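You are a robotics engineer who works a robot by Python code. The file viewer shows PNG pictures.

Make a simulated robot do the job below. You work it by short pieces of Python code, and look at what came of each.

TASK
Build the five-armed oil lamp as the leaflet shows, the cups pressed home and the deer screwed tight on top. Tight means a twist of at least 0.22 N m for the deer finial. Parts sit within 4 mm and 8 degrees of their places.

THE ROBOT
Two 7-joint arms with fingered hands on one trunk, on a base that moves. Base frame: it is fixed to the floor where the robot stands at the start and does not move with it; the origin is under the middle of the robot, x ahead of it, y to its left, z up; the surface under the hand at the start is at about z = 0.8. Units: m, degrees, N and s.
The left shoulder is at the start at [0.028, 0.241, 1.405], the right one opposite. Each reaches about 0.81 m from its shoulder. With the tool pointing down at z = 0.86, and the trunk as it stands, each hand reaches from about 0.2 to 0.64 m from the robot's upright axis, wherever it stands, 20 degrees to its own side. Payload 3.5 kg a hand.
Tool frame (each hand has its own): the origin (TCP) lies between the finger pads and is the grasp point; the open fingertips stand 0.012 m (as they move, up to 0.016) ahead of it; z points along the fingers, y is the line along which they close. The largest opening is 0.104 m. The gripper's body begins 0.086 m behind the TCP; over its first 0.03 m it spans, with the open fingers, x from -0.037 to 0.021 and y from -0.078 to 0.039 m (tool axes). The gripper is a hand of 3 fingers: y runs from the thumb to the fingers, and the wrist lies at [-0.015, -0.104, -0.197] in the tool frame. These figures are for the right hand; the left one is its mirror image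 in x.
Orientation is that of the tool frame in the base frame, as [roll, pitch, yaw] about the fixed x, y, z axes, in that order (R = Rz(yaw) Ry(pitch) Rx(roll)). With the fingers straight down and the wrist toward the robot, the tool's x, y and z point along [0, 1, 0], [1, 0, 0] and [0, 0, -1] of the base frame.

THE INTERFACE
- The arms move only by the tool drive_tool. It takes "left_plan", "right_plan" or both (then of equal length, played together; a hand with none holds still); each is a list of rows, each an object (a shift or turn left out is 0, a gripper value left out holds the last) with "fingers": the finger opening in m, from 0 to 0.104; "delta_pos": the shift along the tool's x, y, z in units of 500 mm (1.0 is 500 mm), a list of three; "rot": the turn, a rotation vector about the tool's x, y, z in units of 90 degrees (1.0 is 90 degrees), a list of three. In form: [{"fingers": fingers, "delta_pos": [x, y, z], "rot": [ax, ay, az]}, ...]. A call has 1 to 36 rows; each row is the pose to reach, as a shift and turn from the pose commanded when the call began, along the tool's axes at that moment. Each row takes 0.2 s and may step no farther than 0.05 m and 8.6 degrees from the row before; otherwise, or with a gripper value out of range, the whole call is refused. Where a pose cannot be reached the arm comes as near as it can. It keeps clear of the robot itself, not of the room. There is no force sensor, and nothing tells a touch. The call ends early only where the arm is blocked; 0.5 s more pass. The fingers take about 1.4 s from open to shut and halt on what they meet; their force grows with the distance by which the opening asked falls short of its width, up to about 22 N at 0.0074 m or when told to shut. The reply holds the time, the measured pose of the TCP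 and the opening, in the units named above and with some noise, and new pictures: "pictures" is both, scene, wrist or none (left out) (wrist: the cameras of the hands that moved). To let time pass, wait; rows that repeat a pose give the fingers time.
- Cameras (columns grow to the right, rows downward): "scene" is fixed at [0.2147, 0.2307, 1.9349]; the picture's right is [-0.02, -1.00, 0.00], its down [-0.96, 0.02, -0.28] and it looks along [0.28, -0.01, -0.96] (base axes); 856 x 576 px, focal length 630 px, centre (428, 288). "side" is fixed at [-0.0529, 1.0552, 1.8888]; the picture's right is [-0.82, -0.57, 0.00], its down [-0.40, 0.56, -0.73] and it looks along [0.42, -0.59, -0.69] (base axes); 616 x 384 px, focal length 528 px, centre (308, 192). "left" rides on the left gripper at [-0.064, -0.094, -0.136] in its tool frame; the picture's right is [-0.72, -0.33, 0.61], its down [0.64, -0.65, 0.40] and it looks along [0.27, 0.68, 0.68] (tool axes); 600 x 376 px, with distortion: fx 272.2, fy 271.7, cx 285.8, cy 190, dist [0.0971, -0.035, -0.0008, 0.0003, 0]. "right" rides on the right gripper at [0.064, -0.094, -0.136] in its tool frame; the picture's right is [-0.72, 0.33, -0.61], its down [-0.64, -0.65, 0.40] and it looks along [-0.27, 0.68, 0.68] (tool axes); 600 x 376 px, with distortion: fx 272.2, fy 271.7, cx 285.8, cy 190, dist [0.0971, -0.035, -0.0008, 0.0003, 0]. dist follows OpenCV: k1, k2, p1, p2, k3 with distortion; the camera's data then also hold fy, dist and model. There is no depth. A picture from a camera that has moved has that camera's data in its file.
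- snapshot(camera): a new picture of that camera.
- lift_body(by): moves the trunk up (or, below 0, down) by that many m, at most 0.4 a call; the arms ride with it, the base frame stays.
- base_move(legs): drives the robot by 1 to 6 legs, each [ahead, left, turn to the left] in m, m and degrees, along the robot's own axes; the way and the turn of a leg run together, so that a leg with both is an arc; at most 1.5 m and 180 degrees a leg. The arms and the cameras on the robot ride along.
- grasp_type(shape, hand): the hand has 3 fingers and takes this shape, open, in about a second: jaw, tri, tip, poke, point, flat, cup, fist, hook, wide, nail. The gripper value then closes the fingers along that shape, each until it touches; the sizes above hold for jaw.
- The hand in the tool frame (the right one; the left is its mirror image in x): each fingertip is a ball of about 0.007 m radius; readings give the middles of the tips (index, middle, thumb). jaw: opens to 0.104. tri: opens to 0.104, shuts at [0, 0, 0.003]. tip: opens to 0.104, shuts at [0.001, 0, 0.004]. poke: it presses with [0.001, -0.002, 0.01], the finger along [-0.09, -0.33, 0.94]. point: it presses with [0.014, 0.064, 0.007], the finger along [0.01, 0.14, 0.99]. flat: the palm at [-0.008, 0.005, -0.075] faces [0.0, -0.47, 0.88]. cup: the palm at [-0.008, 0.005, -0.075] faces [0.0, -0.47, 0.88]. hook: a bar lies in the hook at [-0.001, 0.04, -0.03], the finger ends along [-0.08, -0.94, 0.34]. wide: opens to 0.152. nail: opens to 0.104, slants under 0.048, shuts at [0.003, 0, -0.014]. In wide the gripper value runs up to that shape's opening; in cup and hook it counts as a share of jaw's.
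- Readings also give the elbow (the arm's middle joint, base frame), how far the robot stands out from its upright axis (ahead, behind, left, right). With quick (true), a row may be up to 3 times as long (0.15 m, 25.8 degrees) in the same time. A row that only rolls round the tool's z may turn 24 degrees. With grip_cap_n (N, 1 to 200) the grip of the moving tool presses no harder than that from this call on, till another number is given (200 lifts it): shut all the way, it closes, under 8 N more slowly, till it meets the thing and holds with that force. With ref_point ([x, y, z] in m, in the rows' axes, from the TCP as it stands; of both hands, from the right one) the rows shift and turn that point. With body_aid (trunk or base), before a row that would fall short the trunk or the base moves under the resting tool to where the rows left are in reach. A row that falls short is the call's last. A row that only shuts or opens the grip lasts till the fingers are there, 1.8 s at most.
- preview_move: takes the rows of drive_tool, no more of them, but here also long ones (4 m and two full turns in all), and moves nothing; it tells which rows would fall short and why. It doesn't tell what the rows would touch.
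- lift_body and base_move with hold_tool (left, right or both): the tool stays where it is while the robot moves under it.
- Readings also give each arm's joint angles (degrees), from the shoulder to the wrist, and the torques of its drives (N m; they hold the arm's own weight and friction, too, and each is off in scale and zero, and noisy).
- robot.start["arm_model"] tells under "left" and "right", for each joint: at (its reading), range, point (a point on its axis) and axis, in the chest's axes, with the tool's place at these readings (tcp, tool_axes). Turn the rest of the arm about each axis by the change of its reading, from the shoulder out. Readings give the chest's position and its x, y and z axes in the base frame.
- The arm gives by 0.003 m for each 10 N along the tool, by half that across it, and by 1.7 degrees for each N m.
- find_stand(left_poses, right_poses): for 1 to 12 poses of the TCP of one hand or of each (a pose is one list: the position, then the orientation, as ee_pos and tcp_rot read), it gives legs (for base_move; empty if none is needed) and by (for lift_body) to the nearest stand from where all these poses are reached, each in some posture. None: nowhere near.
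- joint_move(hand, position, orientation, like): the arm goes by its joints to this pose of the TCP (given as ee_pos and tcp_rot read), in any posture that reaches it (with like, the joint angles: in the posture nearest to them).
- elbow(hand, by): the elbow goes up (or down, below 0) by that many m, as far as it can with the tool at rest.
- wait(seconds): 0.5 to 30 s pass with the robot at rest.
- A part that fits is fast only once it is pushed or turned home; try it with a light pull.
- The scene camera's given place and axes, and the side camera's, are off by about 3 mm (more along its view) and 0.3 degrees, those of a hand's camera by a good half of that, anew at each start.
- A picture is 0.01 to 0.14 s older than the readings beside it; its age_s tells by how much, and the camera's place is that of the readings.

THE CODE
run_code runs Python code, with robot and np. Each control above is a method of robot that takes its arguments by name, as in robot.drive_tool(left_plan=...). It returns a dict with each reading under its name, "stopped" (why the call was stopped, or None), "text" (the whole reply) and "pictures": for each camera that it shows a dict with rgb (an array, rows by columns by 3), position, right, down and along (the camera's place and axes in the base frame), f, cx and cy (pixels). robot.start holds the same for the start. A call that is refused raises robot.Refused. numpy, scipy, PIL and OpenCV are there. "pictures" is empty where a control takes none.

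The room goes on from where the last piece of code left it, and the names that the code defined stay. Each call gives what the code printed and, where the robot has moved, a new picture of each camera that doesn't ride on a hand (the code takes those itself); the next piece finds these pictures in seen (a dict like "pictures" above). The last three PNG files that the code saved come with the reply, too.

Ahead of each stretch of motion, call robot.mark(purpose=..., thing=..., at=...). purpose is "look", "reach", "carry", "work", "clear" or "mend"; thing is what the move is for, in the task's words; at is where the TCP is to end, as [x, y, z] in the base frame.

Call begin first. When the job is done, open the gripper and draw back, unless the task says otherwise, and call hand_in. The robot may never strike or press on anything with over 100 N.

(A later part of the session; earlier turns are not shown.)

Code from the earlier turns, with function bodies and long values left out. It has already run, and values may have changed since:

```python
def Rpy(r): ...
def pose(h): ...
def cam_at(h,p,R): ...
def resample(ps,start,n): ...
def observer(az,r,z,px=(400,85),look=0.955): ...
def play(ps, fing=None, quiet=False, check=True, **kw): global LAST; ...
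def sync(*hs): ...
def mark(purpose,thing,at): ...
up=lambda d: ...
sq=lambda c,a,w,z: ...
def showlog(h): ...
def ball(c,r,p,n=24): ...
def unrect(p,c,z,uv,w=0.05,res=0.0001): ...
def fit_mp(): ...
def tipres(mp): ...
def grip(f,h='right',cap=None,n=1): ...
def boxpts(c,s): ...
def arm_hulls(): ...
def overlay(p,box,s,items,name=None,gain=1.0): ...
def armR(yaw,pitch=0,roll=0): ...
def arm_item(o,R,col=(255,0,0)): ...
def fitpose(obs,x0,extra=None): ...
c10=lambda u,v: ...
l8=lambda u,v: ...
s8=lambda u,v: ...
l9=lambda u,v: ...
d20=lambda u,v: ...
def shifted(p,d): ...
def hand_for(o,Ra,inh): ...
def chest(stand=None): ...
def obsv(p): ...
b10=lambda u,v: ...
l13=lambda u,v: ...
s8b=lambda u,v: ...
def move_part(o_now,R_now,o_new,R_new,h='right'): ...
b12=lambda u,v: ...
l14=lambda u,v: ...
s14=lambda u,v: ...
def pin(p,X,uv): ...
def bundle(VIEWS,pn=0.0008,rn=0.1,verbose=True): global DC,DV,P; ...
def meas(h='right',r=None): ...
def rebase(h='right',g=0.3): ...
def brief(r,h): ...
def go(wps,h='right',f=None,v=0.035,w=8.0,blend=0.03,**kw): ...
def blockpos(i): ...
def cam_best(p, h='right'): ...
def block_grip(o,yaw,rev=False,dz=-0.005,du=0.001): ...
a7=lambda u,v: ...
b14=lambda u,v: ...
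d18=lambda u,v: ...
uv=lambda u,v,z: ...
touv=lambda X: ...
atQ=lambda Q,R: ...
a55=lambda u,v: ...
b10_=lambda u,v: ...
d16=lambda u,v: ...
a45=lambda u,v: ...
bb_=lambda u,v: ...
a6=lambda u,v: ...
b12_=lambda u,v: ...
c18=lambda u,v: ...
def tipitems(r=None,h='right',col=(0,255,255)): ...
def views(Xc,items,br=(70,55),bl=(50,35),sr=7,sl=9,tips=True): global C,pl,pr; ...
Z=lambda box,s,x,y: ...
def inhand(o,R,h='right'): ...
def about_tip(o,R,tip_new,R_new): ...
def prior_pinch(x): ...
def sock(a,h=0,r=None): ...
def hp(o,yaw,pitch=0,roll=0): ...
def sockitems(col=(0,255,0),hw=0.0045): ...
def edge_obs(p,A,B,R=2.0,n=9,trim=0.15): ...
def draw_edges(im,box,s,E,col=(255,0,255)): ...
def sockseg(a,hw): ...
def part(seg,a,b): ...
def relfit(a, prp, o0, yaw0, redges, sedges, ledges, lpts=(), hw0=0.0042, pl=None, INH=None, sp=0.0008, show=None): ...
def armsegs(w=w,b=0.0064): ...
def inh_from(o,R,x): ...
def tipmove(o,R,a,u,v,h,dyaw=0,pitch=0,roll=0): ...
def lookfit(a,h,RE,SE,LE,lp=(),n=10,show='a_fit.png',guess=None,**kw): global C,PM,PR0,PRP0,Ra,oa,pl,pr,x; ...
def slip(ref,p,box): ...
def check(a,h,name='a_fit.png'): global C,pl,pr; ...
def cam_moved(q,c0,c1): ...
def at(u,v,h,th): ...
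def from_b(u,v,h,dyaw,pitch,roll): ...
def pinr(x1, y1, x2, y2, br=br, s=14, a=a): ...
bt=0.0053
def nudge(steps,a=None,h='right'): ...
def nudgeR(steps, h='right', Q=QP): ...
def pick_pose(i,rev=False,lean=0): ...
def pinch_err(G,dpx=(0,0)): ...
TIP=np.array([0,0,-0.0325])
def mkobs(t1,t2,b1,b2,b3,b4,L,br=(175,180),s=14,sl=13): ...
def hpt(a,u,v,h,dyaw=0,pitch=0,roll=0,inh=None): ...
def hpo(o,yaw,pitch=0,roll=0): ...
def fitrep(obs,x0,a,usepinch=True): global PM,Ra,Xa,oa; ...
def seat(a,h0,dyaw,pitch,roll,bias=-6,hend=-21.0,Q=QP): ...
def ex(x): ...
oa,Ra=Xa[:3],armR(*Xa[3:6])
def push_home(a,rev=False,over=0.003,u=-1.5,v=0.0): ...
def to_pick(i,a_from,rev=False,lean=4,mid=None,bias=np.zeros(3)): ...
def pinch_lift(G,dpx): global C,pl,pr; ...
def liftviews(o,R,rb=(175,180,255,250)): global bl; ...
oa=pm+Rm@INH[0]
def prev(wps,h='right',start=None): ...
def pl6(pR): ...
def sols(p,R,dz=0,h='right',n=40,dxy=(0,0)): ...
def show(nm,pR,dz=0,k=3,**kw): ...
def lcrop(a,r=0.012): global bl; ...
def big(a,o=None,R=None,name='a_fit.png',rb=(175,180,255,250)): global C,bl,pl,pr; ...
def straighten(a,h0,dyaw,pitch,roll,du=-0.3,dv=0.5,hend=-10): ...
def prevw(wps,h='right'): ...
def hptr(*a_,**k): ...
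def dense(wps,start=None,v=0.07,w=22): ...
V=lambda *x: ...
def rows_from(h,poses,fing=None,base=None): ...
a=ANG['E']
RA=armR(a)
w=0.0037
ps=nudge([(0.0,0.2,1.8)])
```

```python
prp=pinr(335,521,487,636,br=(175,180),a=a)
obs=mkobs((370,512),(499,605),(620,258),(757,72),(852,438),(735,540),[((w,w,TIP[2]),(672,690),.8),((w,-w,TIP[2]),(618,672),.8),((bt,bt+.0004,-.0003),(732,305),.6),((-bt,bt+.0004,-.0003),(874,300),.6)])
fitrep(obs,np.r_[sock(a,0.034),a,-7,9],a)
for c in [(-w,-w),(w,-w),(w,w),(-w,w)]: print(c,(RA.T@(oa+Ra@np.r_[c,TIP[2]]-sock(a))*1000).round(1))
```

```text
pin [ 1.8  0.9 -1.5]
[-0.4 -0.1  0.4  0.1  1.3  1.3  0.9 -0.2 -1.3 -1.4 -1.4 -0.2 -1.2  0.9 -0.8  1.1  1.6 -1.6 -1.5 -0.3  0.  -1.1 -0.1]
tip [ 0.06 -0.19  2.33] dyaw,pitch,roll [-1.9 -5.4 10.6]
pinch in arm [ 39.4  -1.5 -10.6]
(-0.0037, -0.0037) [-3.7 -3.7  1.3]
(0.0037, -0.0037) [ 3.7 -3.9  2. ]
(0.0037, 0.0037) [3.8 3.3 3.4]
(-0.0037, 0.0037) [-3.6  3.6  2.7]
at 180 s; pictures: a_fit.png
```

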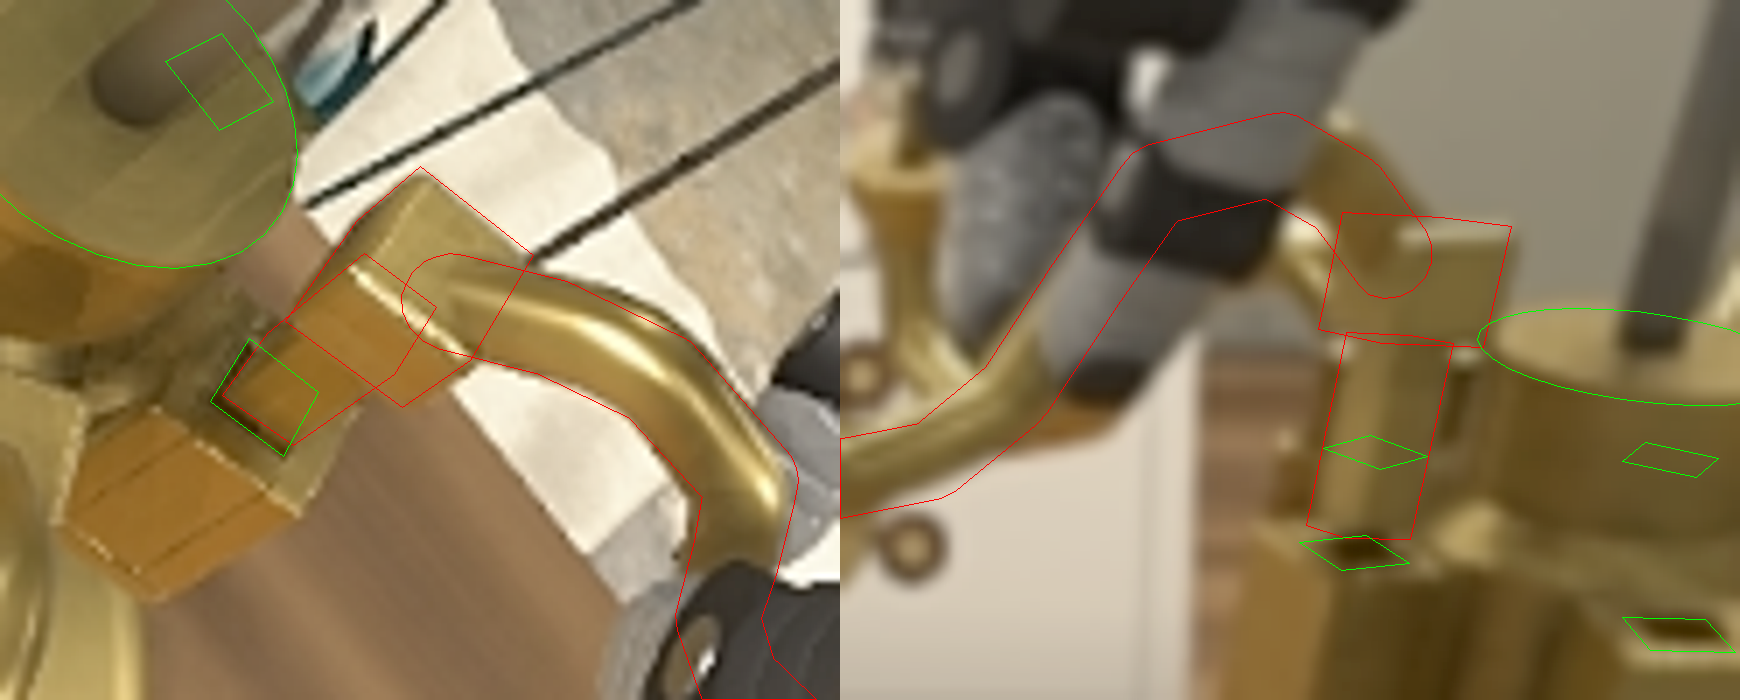

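```python
ps=[tipmove(oa,Ra,a,0.3,0.4,1.8,0,-7.5,10),tipmove(oa,Ra,a,0.3,0.4,-0.6,0,-7.5,10)]
mark('carry','arm',ps[-1][0])
r=play({'right':ps},check=False); big(a)
```

```text
right t 181.0 pos [0.3888 0.3891 0.9596] err mm [ 1.6 -2.   1.9] rot err [-0.14  0.   -0.14] w 0.0118 elbow [0.4555, 0.1698, 1.2158] q [77.0, 17.2, -93.2, 55.7, 123.2, -94.0, -126.3] tq [14.79, -0.76, 4.26, 1.03, 0.62, -0.53, 0.18] chest z 1.305
at 181 s; pictures: scene, side, a_right.png, a_left.png
```

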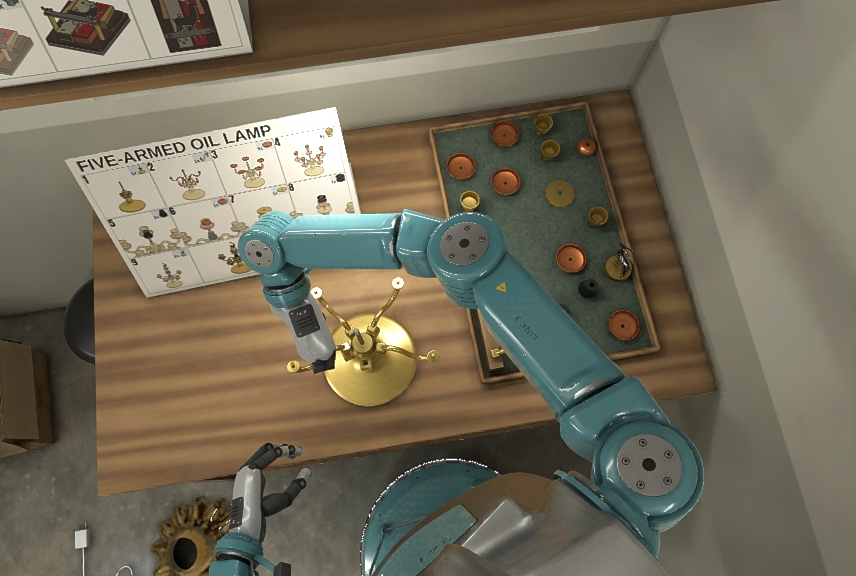

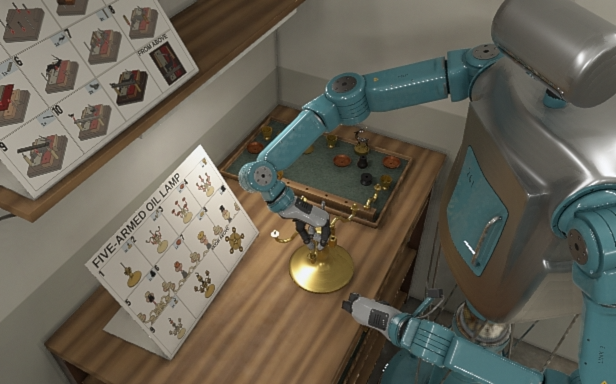

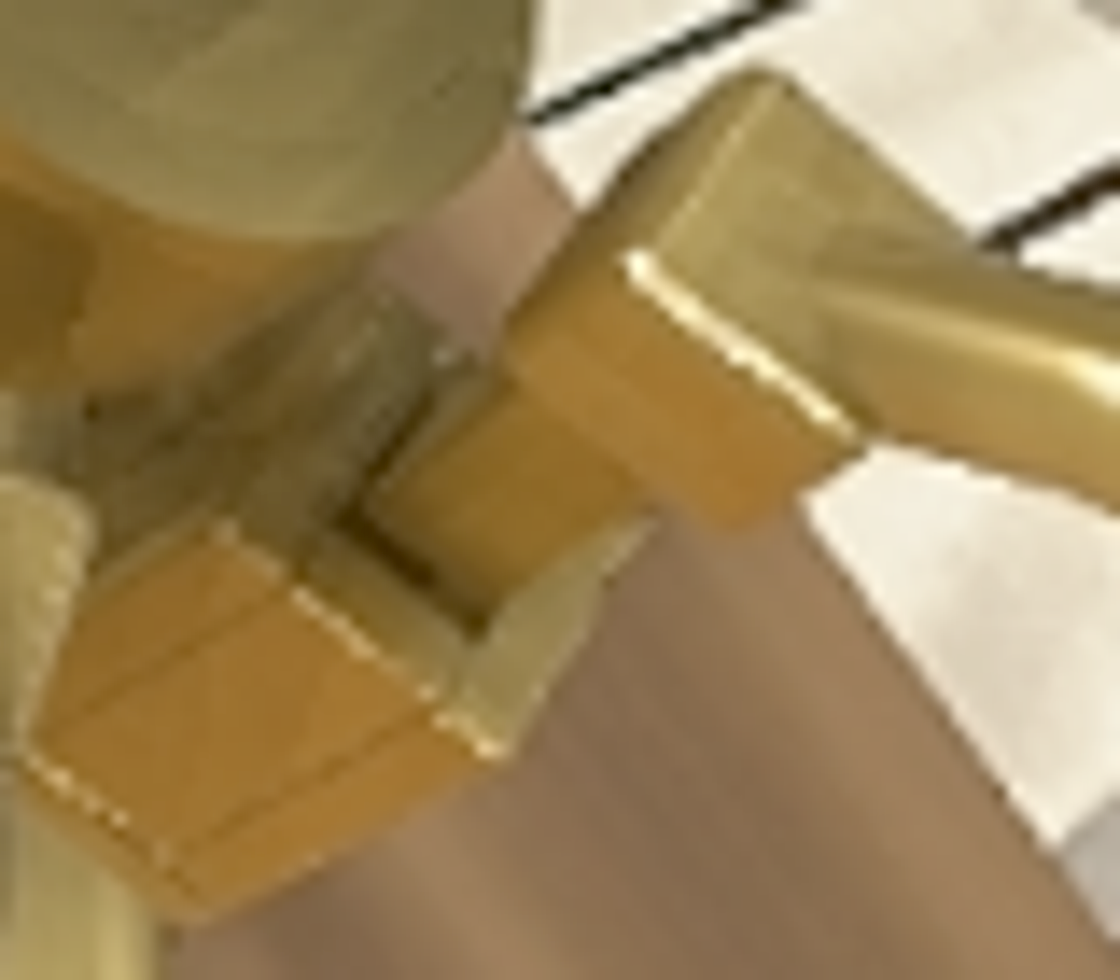

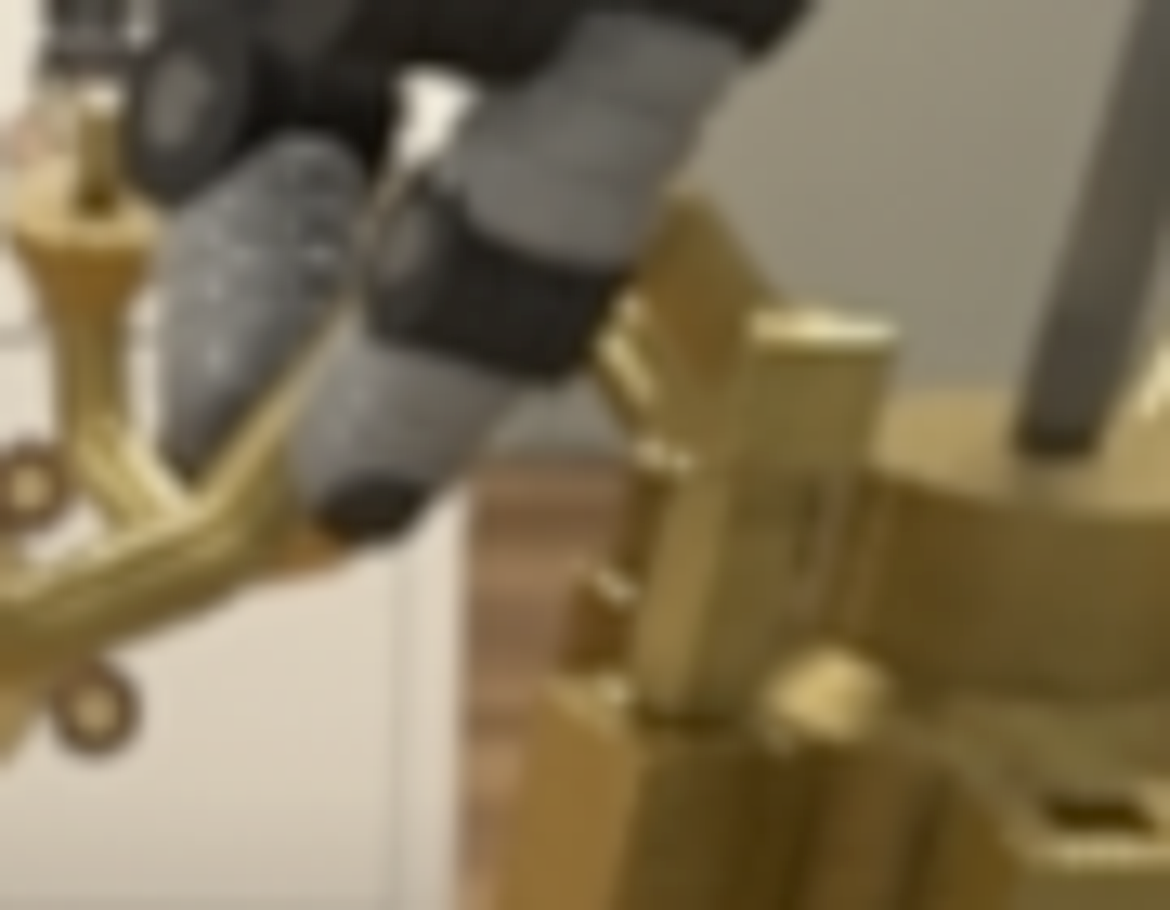

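```python
ps=nudge([(-0.1,-1.0,-0.5),(-0.4,-1.9,-1.0),(-0.5,-2.0,-2.0)])
mark('carry','arm',ps[-1][0])
r=play({'right':ps},check=False); big(a)
```

```text
right t 181.8 pos [0.3903 0.3907 0.958 ] err mm [ 1.  -0.8  2.3] rot err [-0.2  -0.01 -0.18] w 0.0118 elbow [0.4501, 0.1724, 1.2172] q [76.8, 16.6, -93.1, 54.2, 123.0, -94.4, -127.0] tq [14.53, -0.28, 4.05, 0.98, 0.53, -0.49, 0.2] chest z 1.305
at 182 s; pictures: scene, side, a_right.png, a_left.png
```

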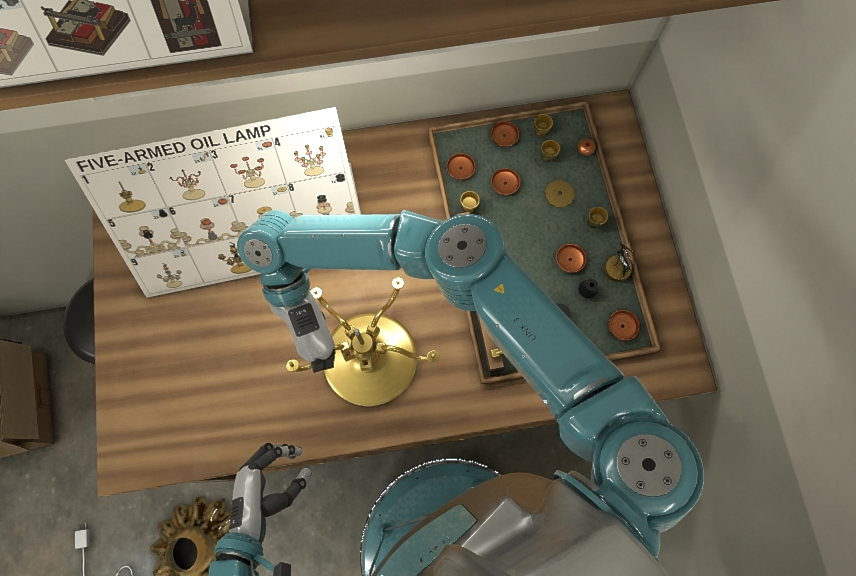

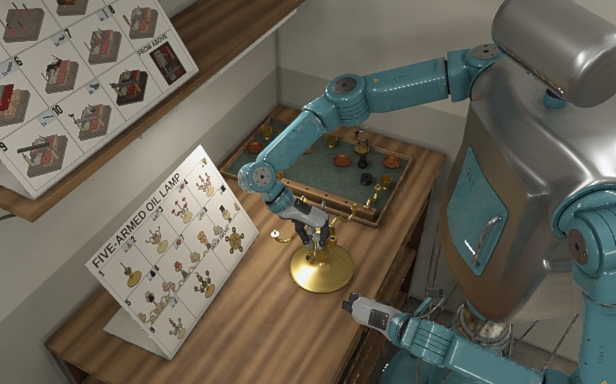

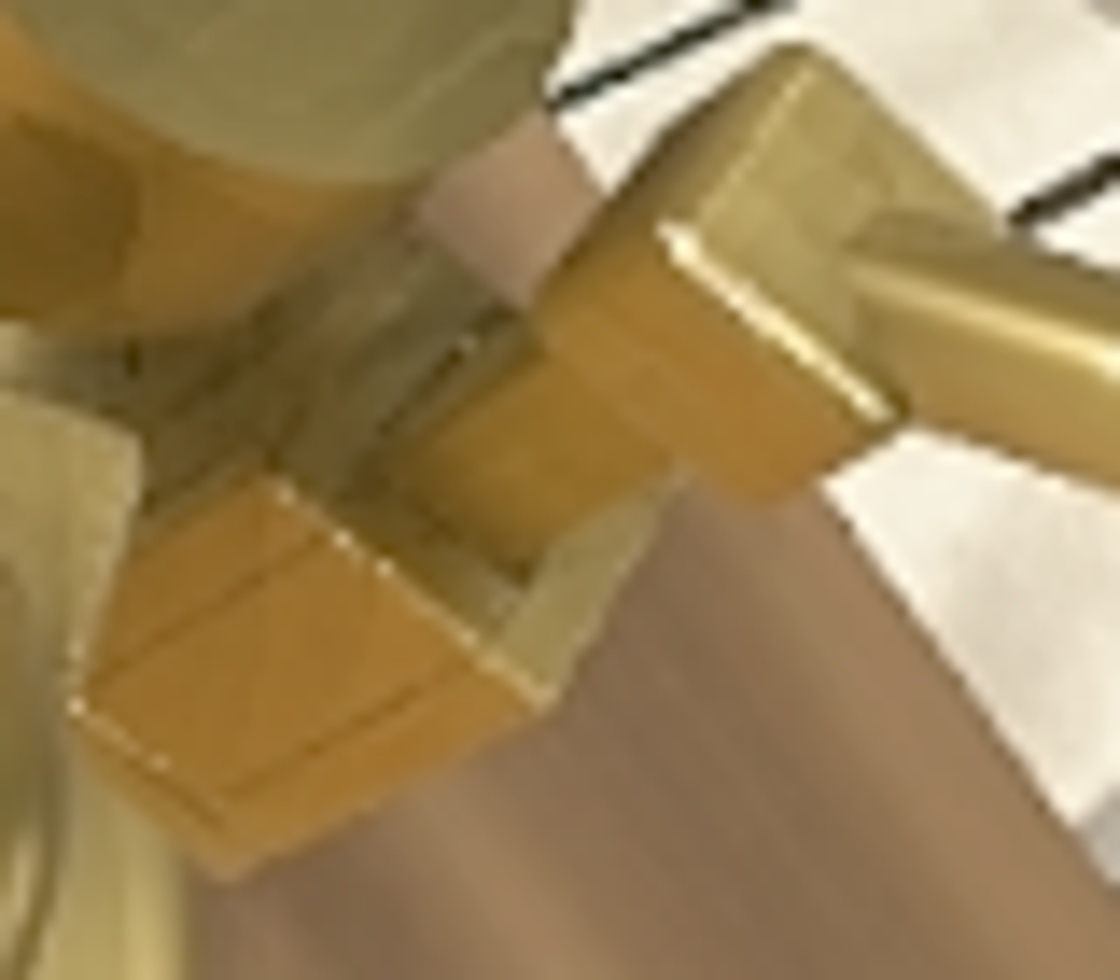

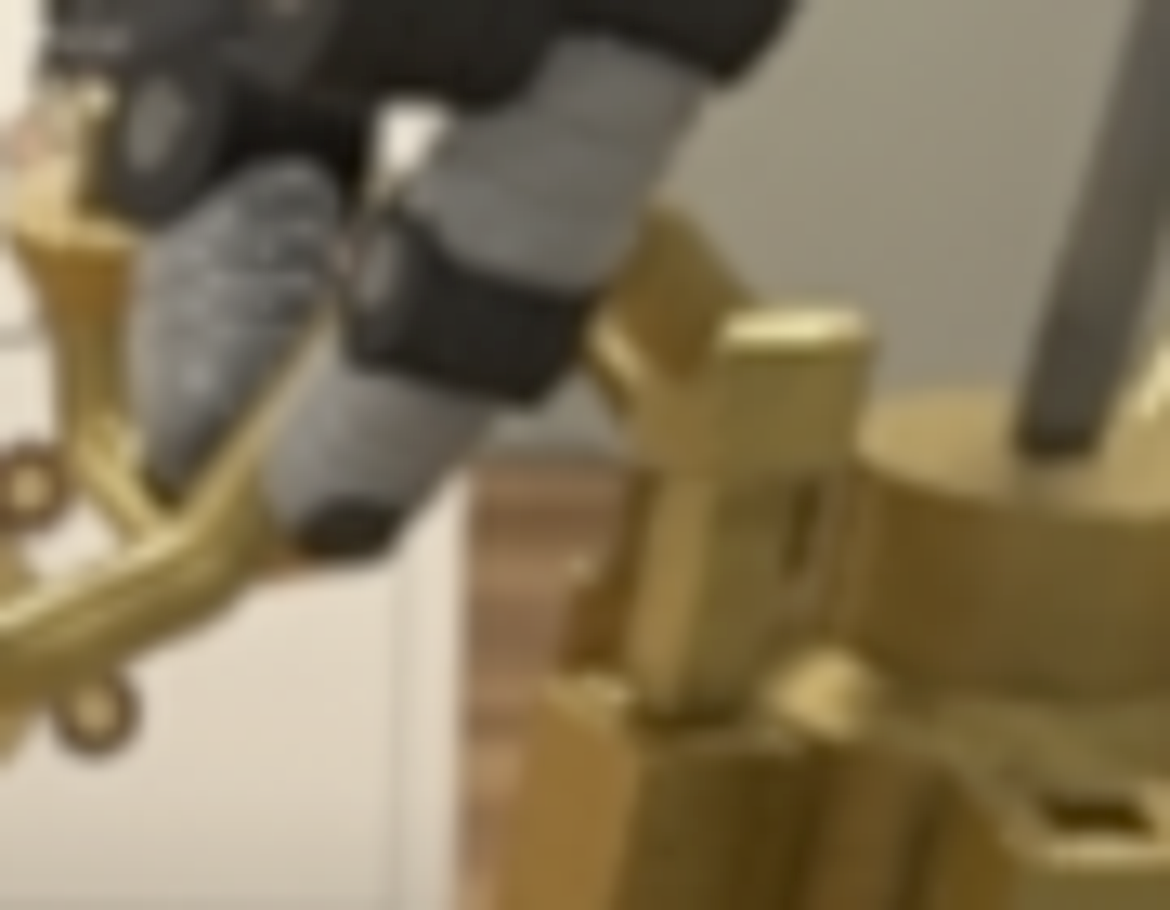

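```python
ps=nudge([(-0.2,-0.2,1.6)])
mark('mend','arm',ps[-1][0])
r=play({'right':ps},check=False); big(a)
```

```text
right t 182.3 pos [0.391  0.3898 0.9579] err mm [ 1.5 -1.5  0.6] rot err [-0.14 -0.01 -0.15] w 0.0118 elbow [0.4514, 0.172, 1.2154] q [76.9, 16.8, -93.1, 54.5, 123.0, -94.4, -127.0] tq [14.85, 0.71, 3.93, 1.31, 0.51, -0.69, 0.24] chest z 1.3051
at 182 s; pictures: scene, side, a_right.png, a_left.png
```

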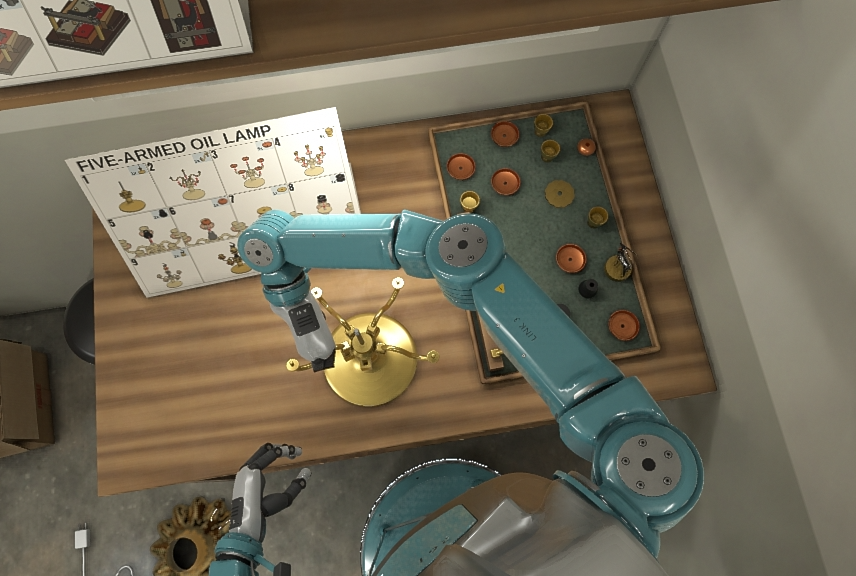

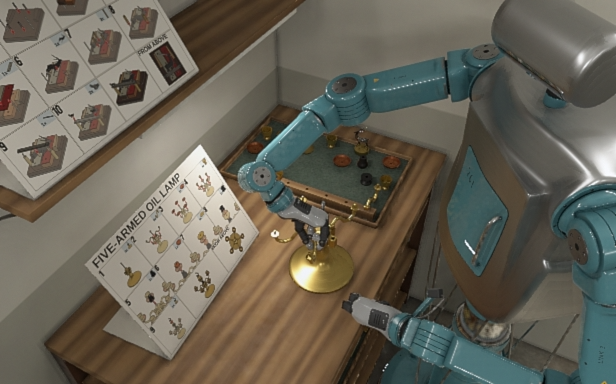

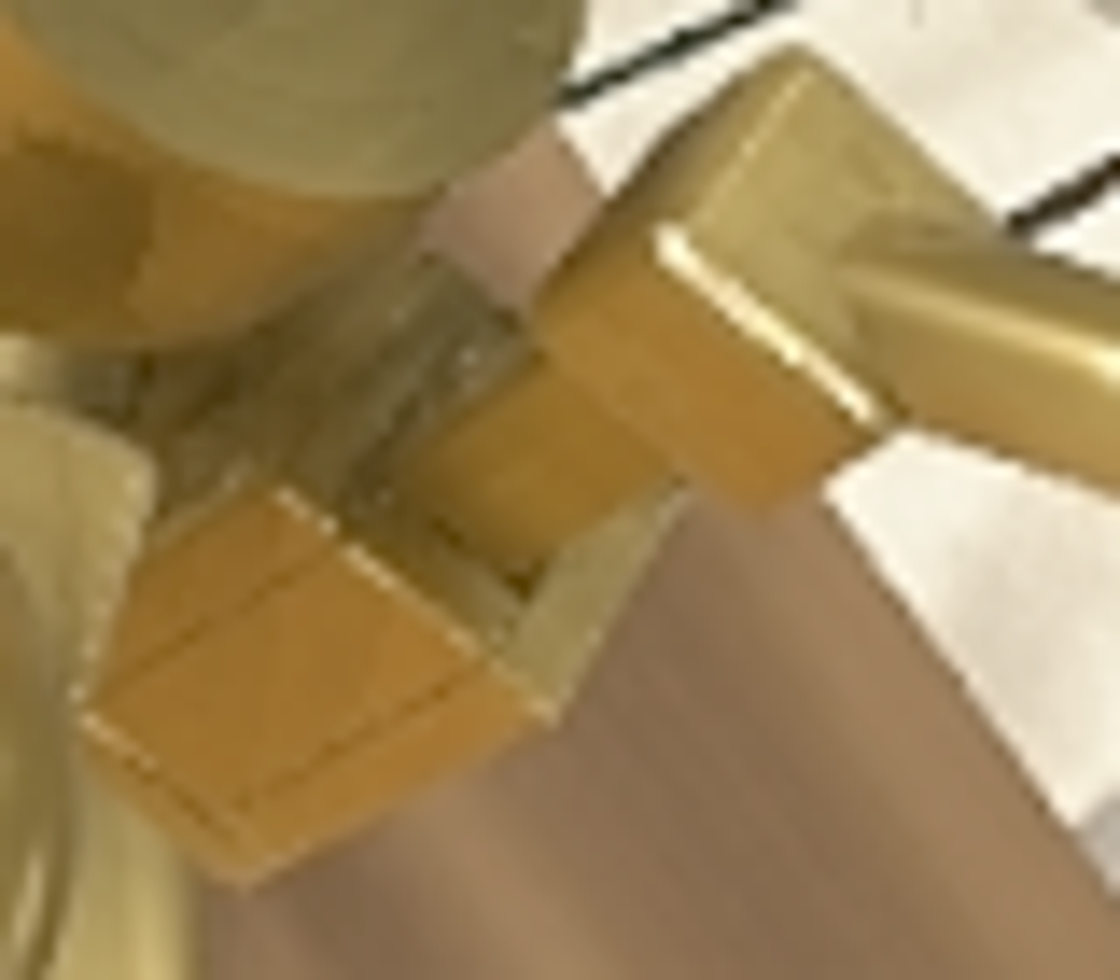

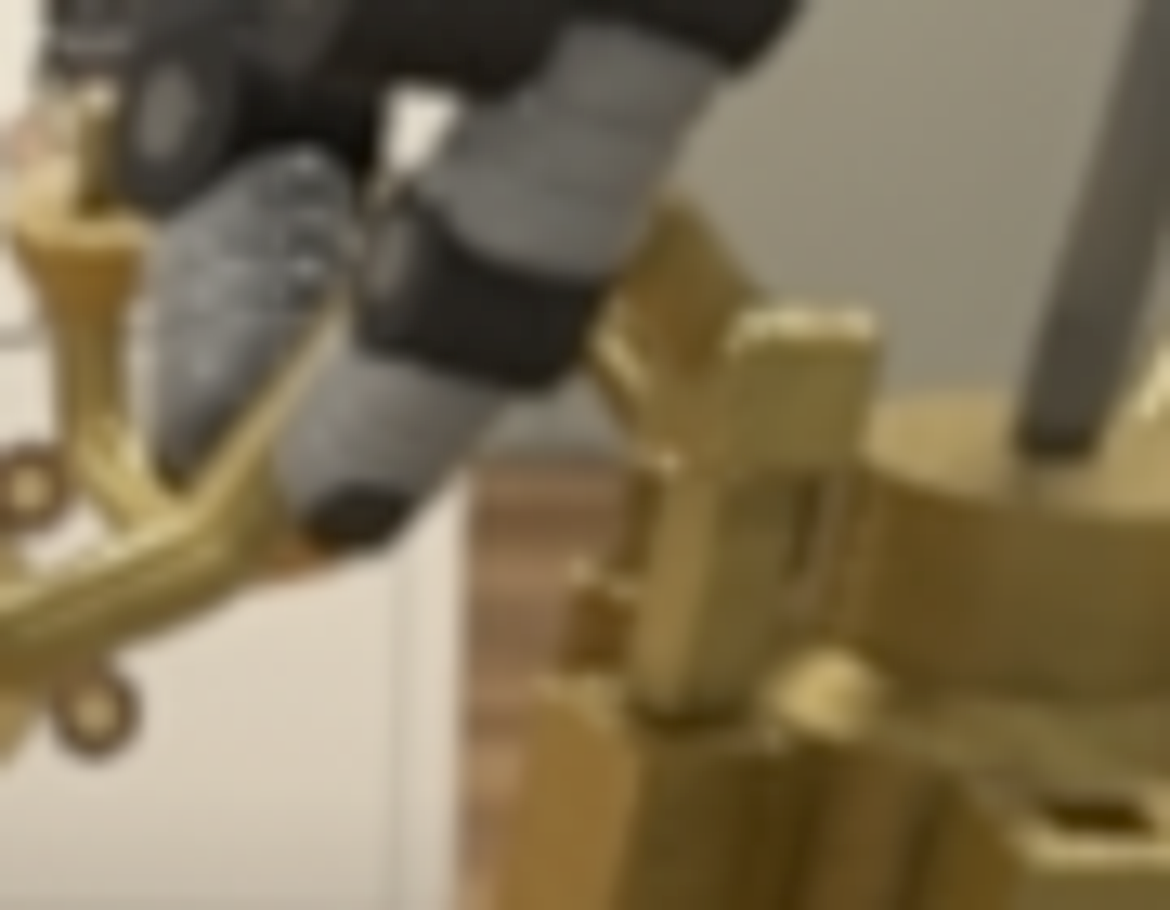

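```python
ps=nudge([(0.2,-0.6,0.7),(0.3,-1.4,0.7)])
mark('mend','arm',ps[-1][0])
r=play({'right':ps},check=False); big(a)
```

```text
right t 182.8 pos [0.3915 0.3899 0.9591] err mm [ 0.9 -2.4  1.1] rot err [-0.2  -0.07 -0.2 ] w 0.0118 elbow [0.4512, 0.1733, 1.2187] q [76.9, 16.6, -93.0, 54.2, 123.0, -94.6, -127.0] tq [15.26, -0.79, 4.29, 0.89, 0.65, -0.54, 0.18] chest z 1.305
at 183 s; pictures: scene, side, a_right.png, a_left.png
```

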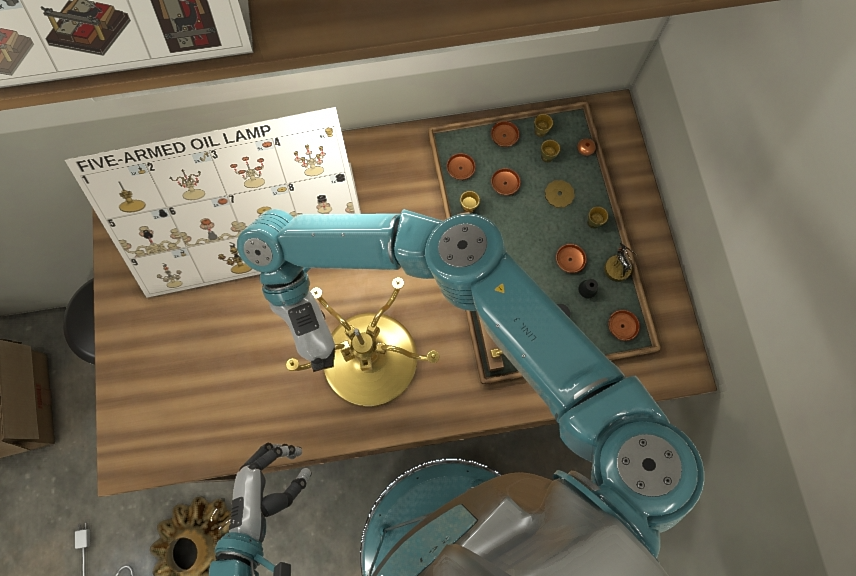

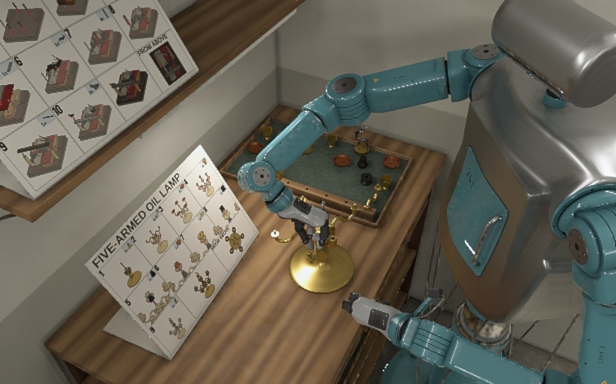

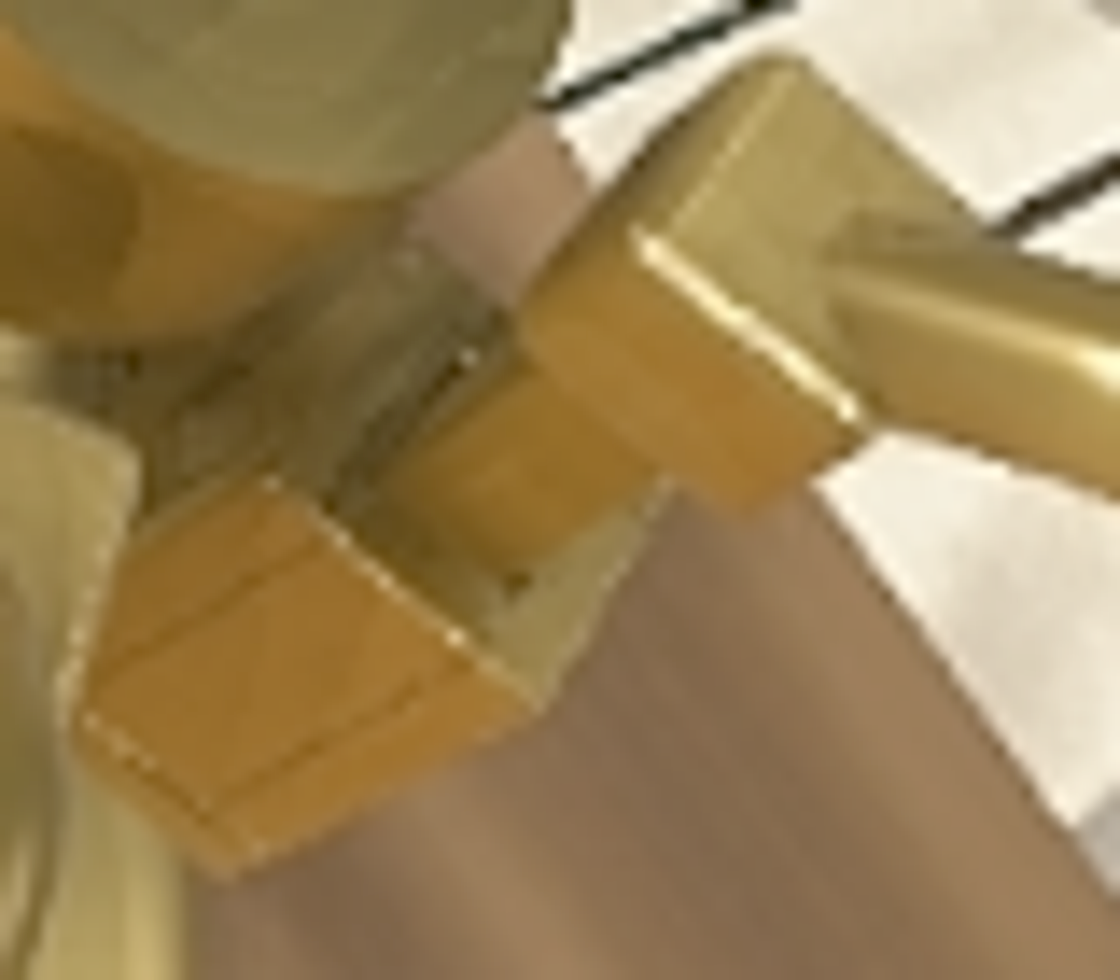

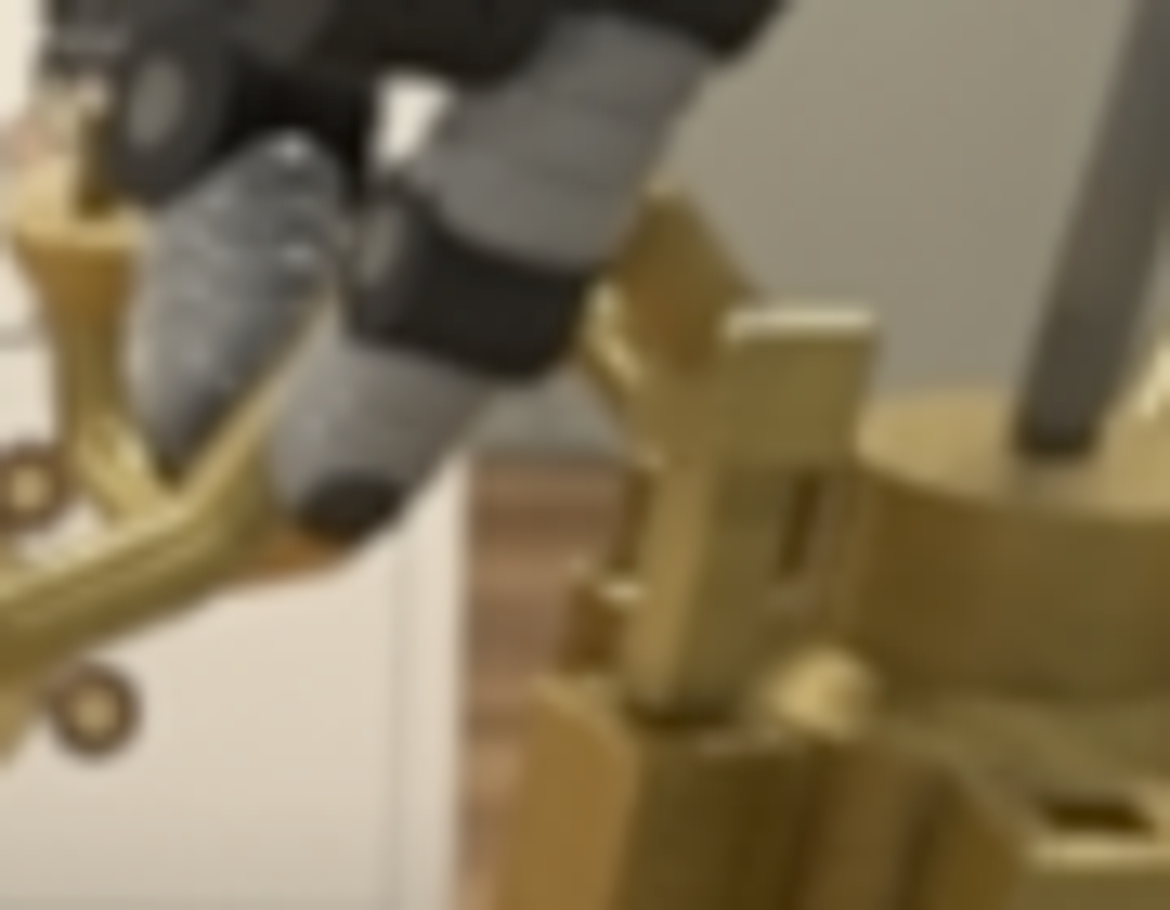

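```python
ps=nudge([(-0.2,-0.2,-1.6),(-0.5,-0.1,-3.6)])
mark('carry','arm',ps[-1][0])
r=play({'right':ps},check=False); big(a)
```

```text
right t 183.5 pos [0.3921 0.3906 0.9564] err mm [ 1.1 -1.2  2.1] rot err [-0.07 -0.02 -0.1 ] w 0.0118 elbow [0.4513, 0.1726, 1.2153] q [76.7, 16.4, -93.0, 53.6, 122.9, -94.7, -127.5] tq [13.83, 1.22, 3.62, 1.19, 0.23, -0.76, 0.22] chest z 1.3051
at 183 s; pictures: scene, side, a_right.png, a_left.png
```

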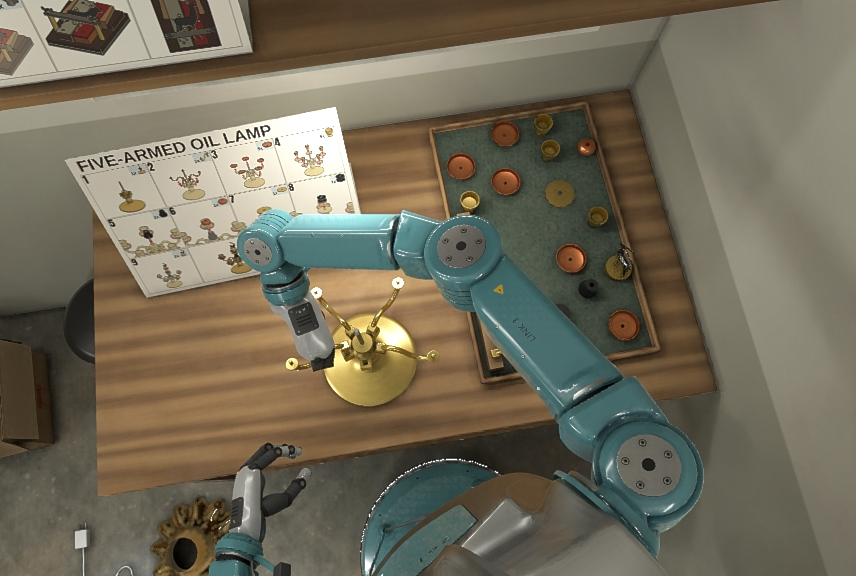

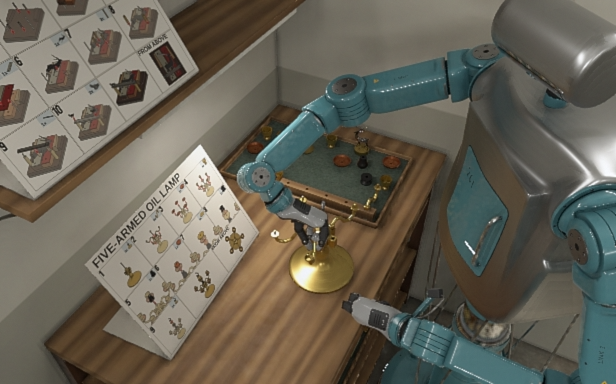

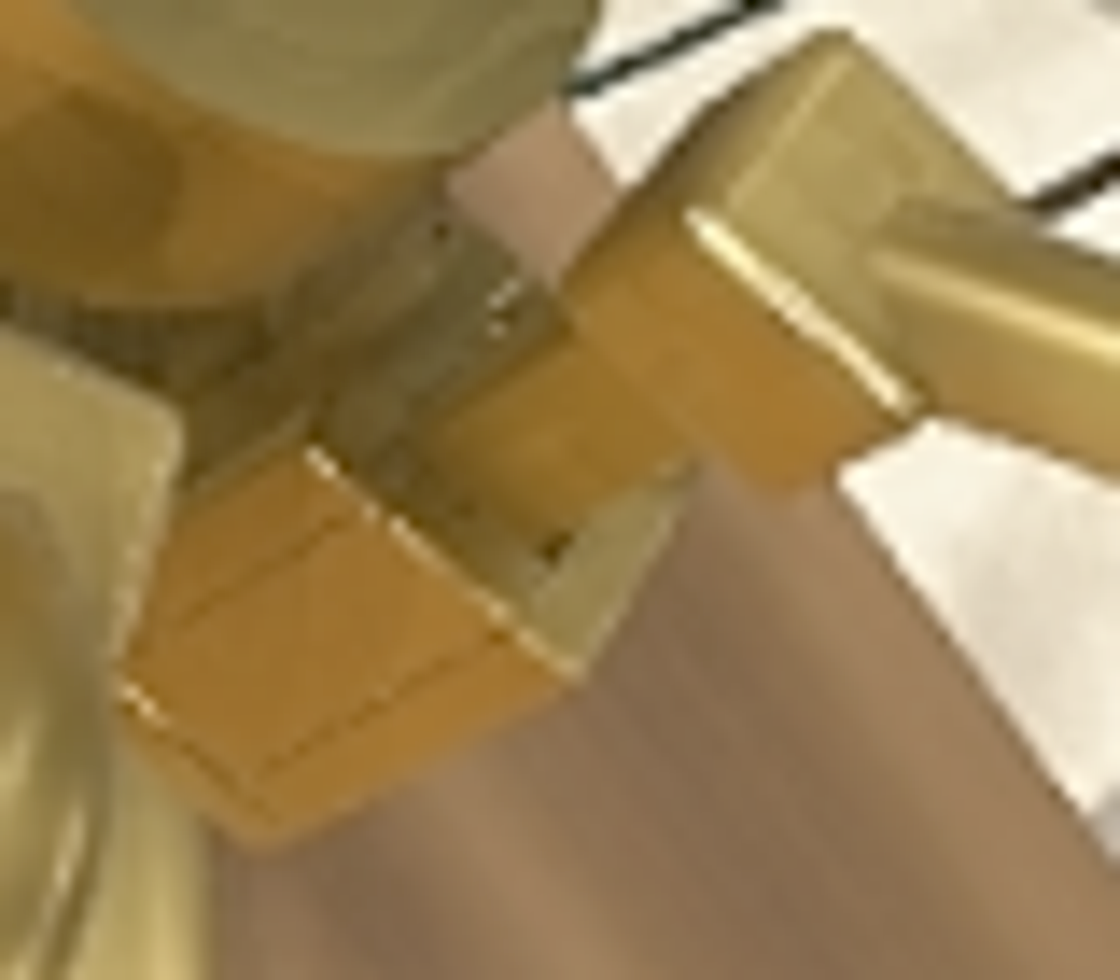

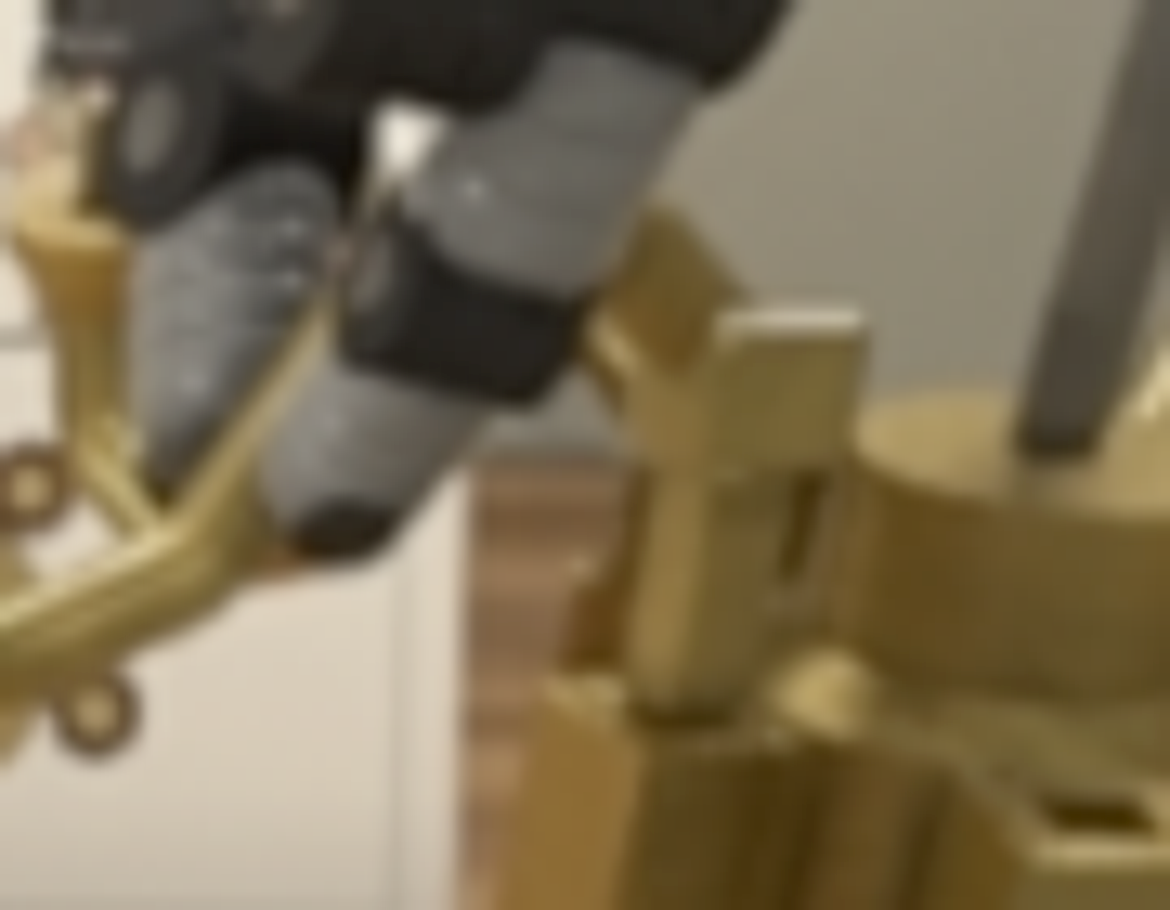

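```python
ps=nudge([(0.7,1.0,0),(1.3,1.9,0),(1.6,2.4,0)])
mark('mend','arm',ps[-1][0])
r=play({'right':ps},check=False); big(a)
```

```text
right t 184.2 pos [0.3901 0.3896 0.9561] err mm [ 2.  -2.7  1.7] rot err [-0.18  0.   -0.1 ] w 0.0118 elbow [0.4504, 0.1765, 1.213] q [76.6, 16.5, -93.0, 54.2, 122.7, -94.4, -127.1] tq [14.03, 0.97, 3.88, 1.31, 0.41, -0.55, 0.27] chest z 1.305
at 184 s; pictures: scene, side, a_right.png, a_left.png
```

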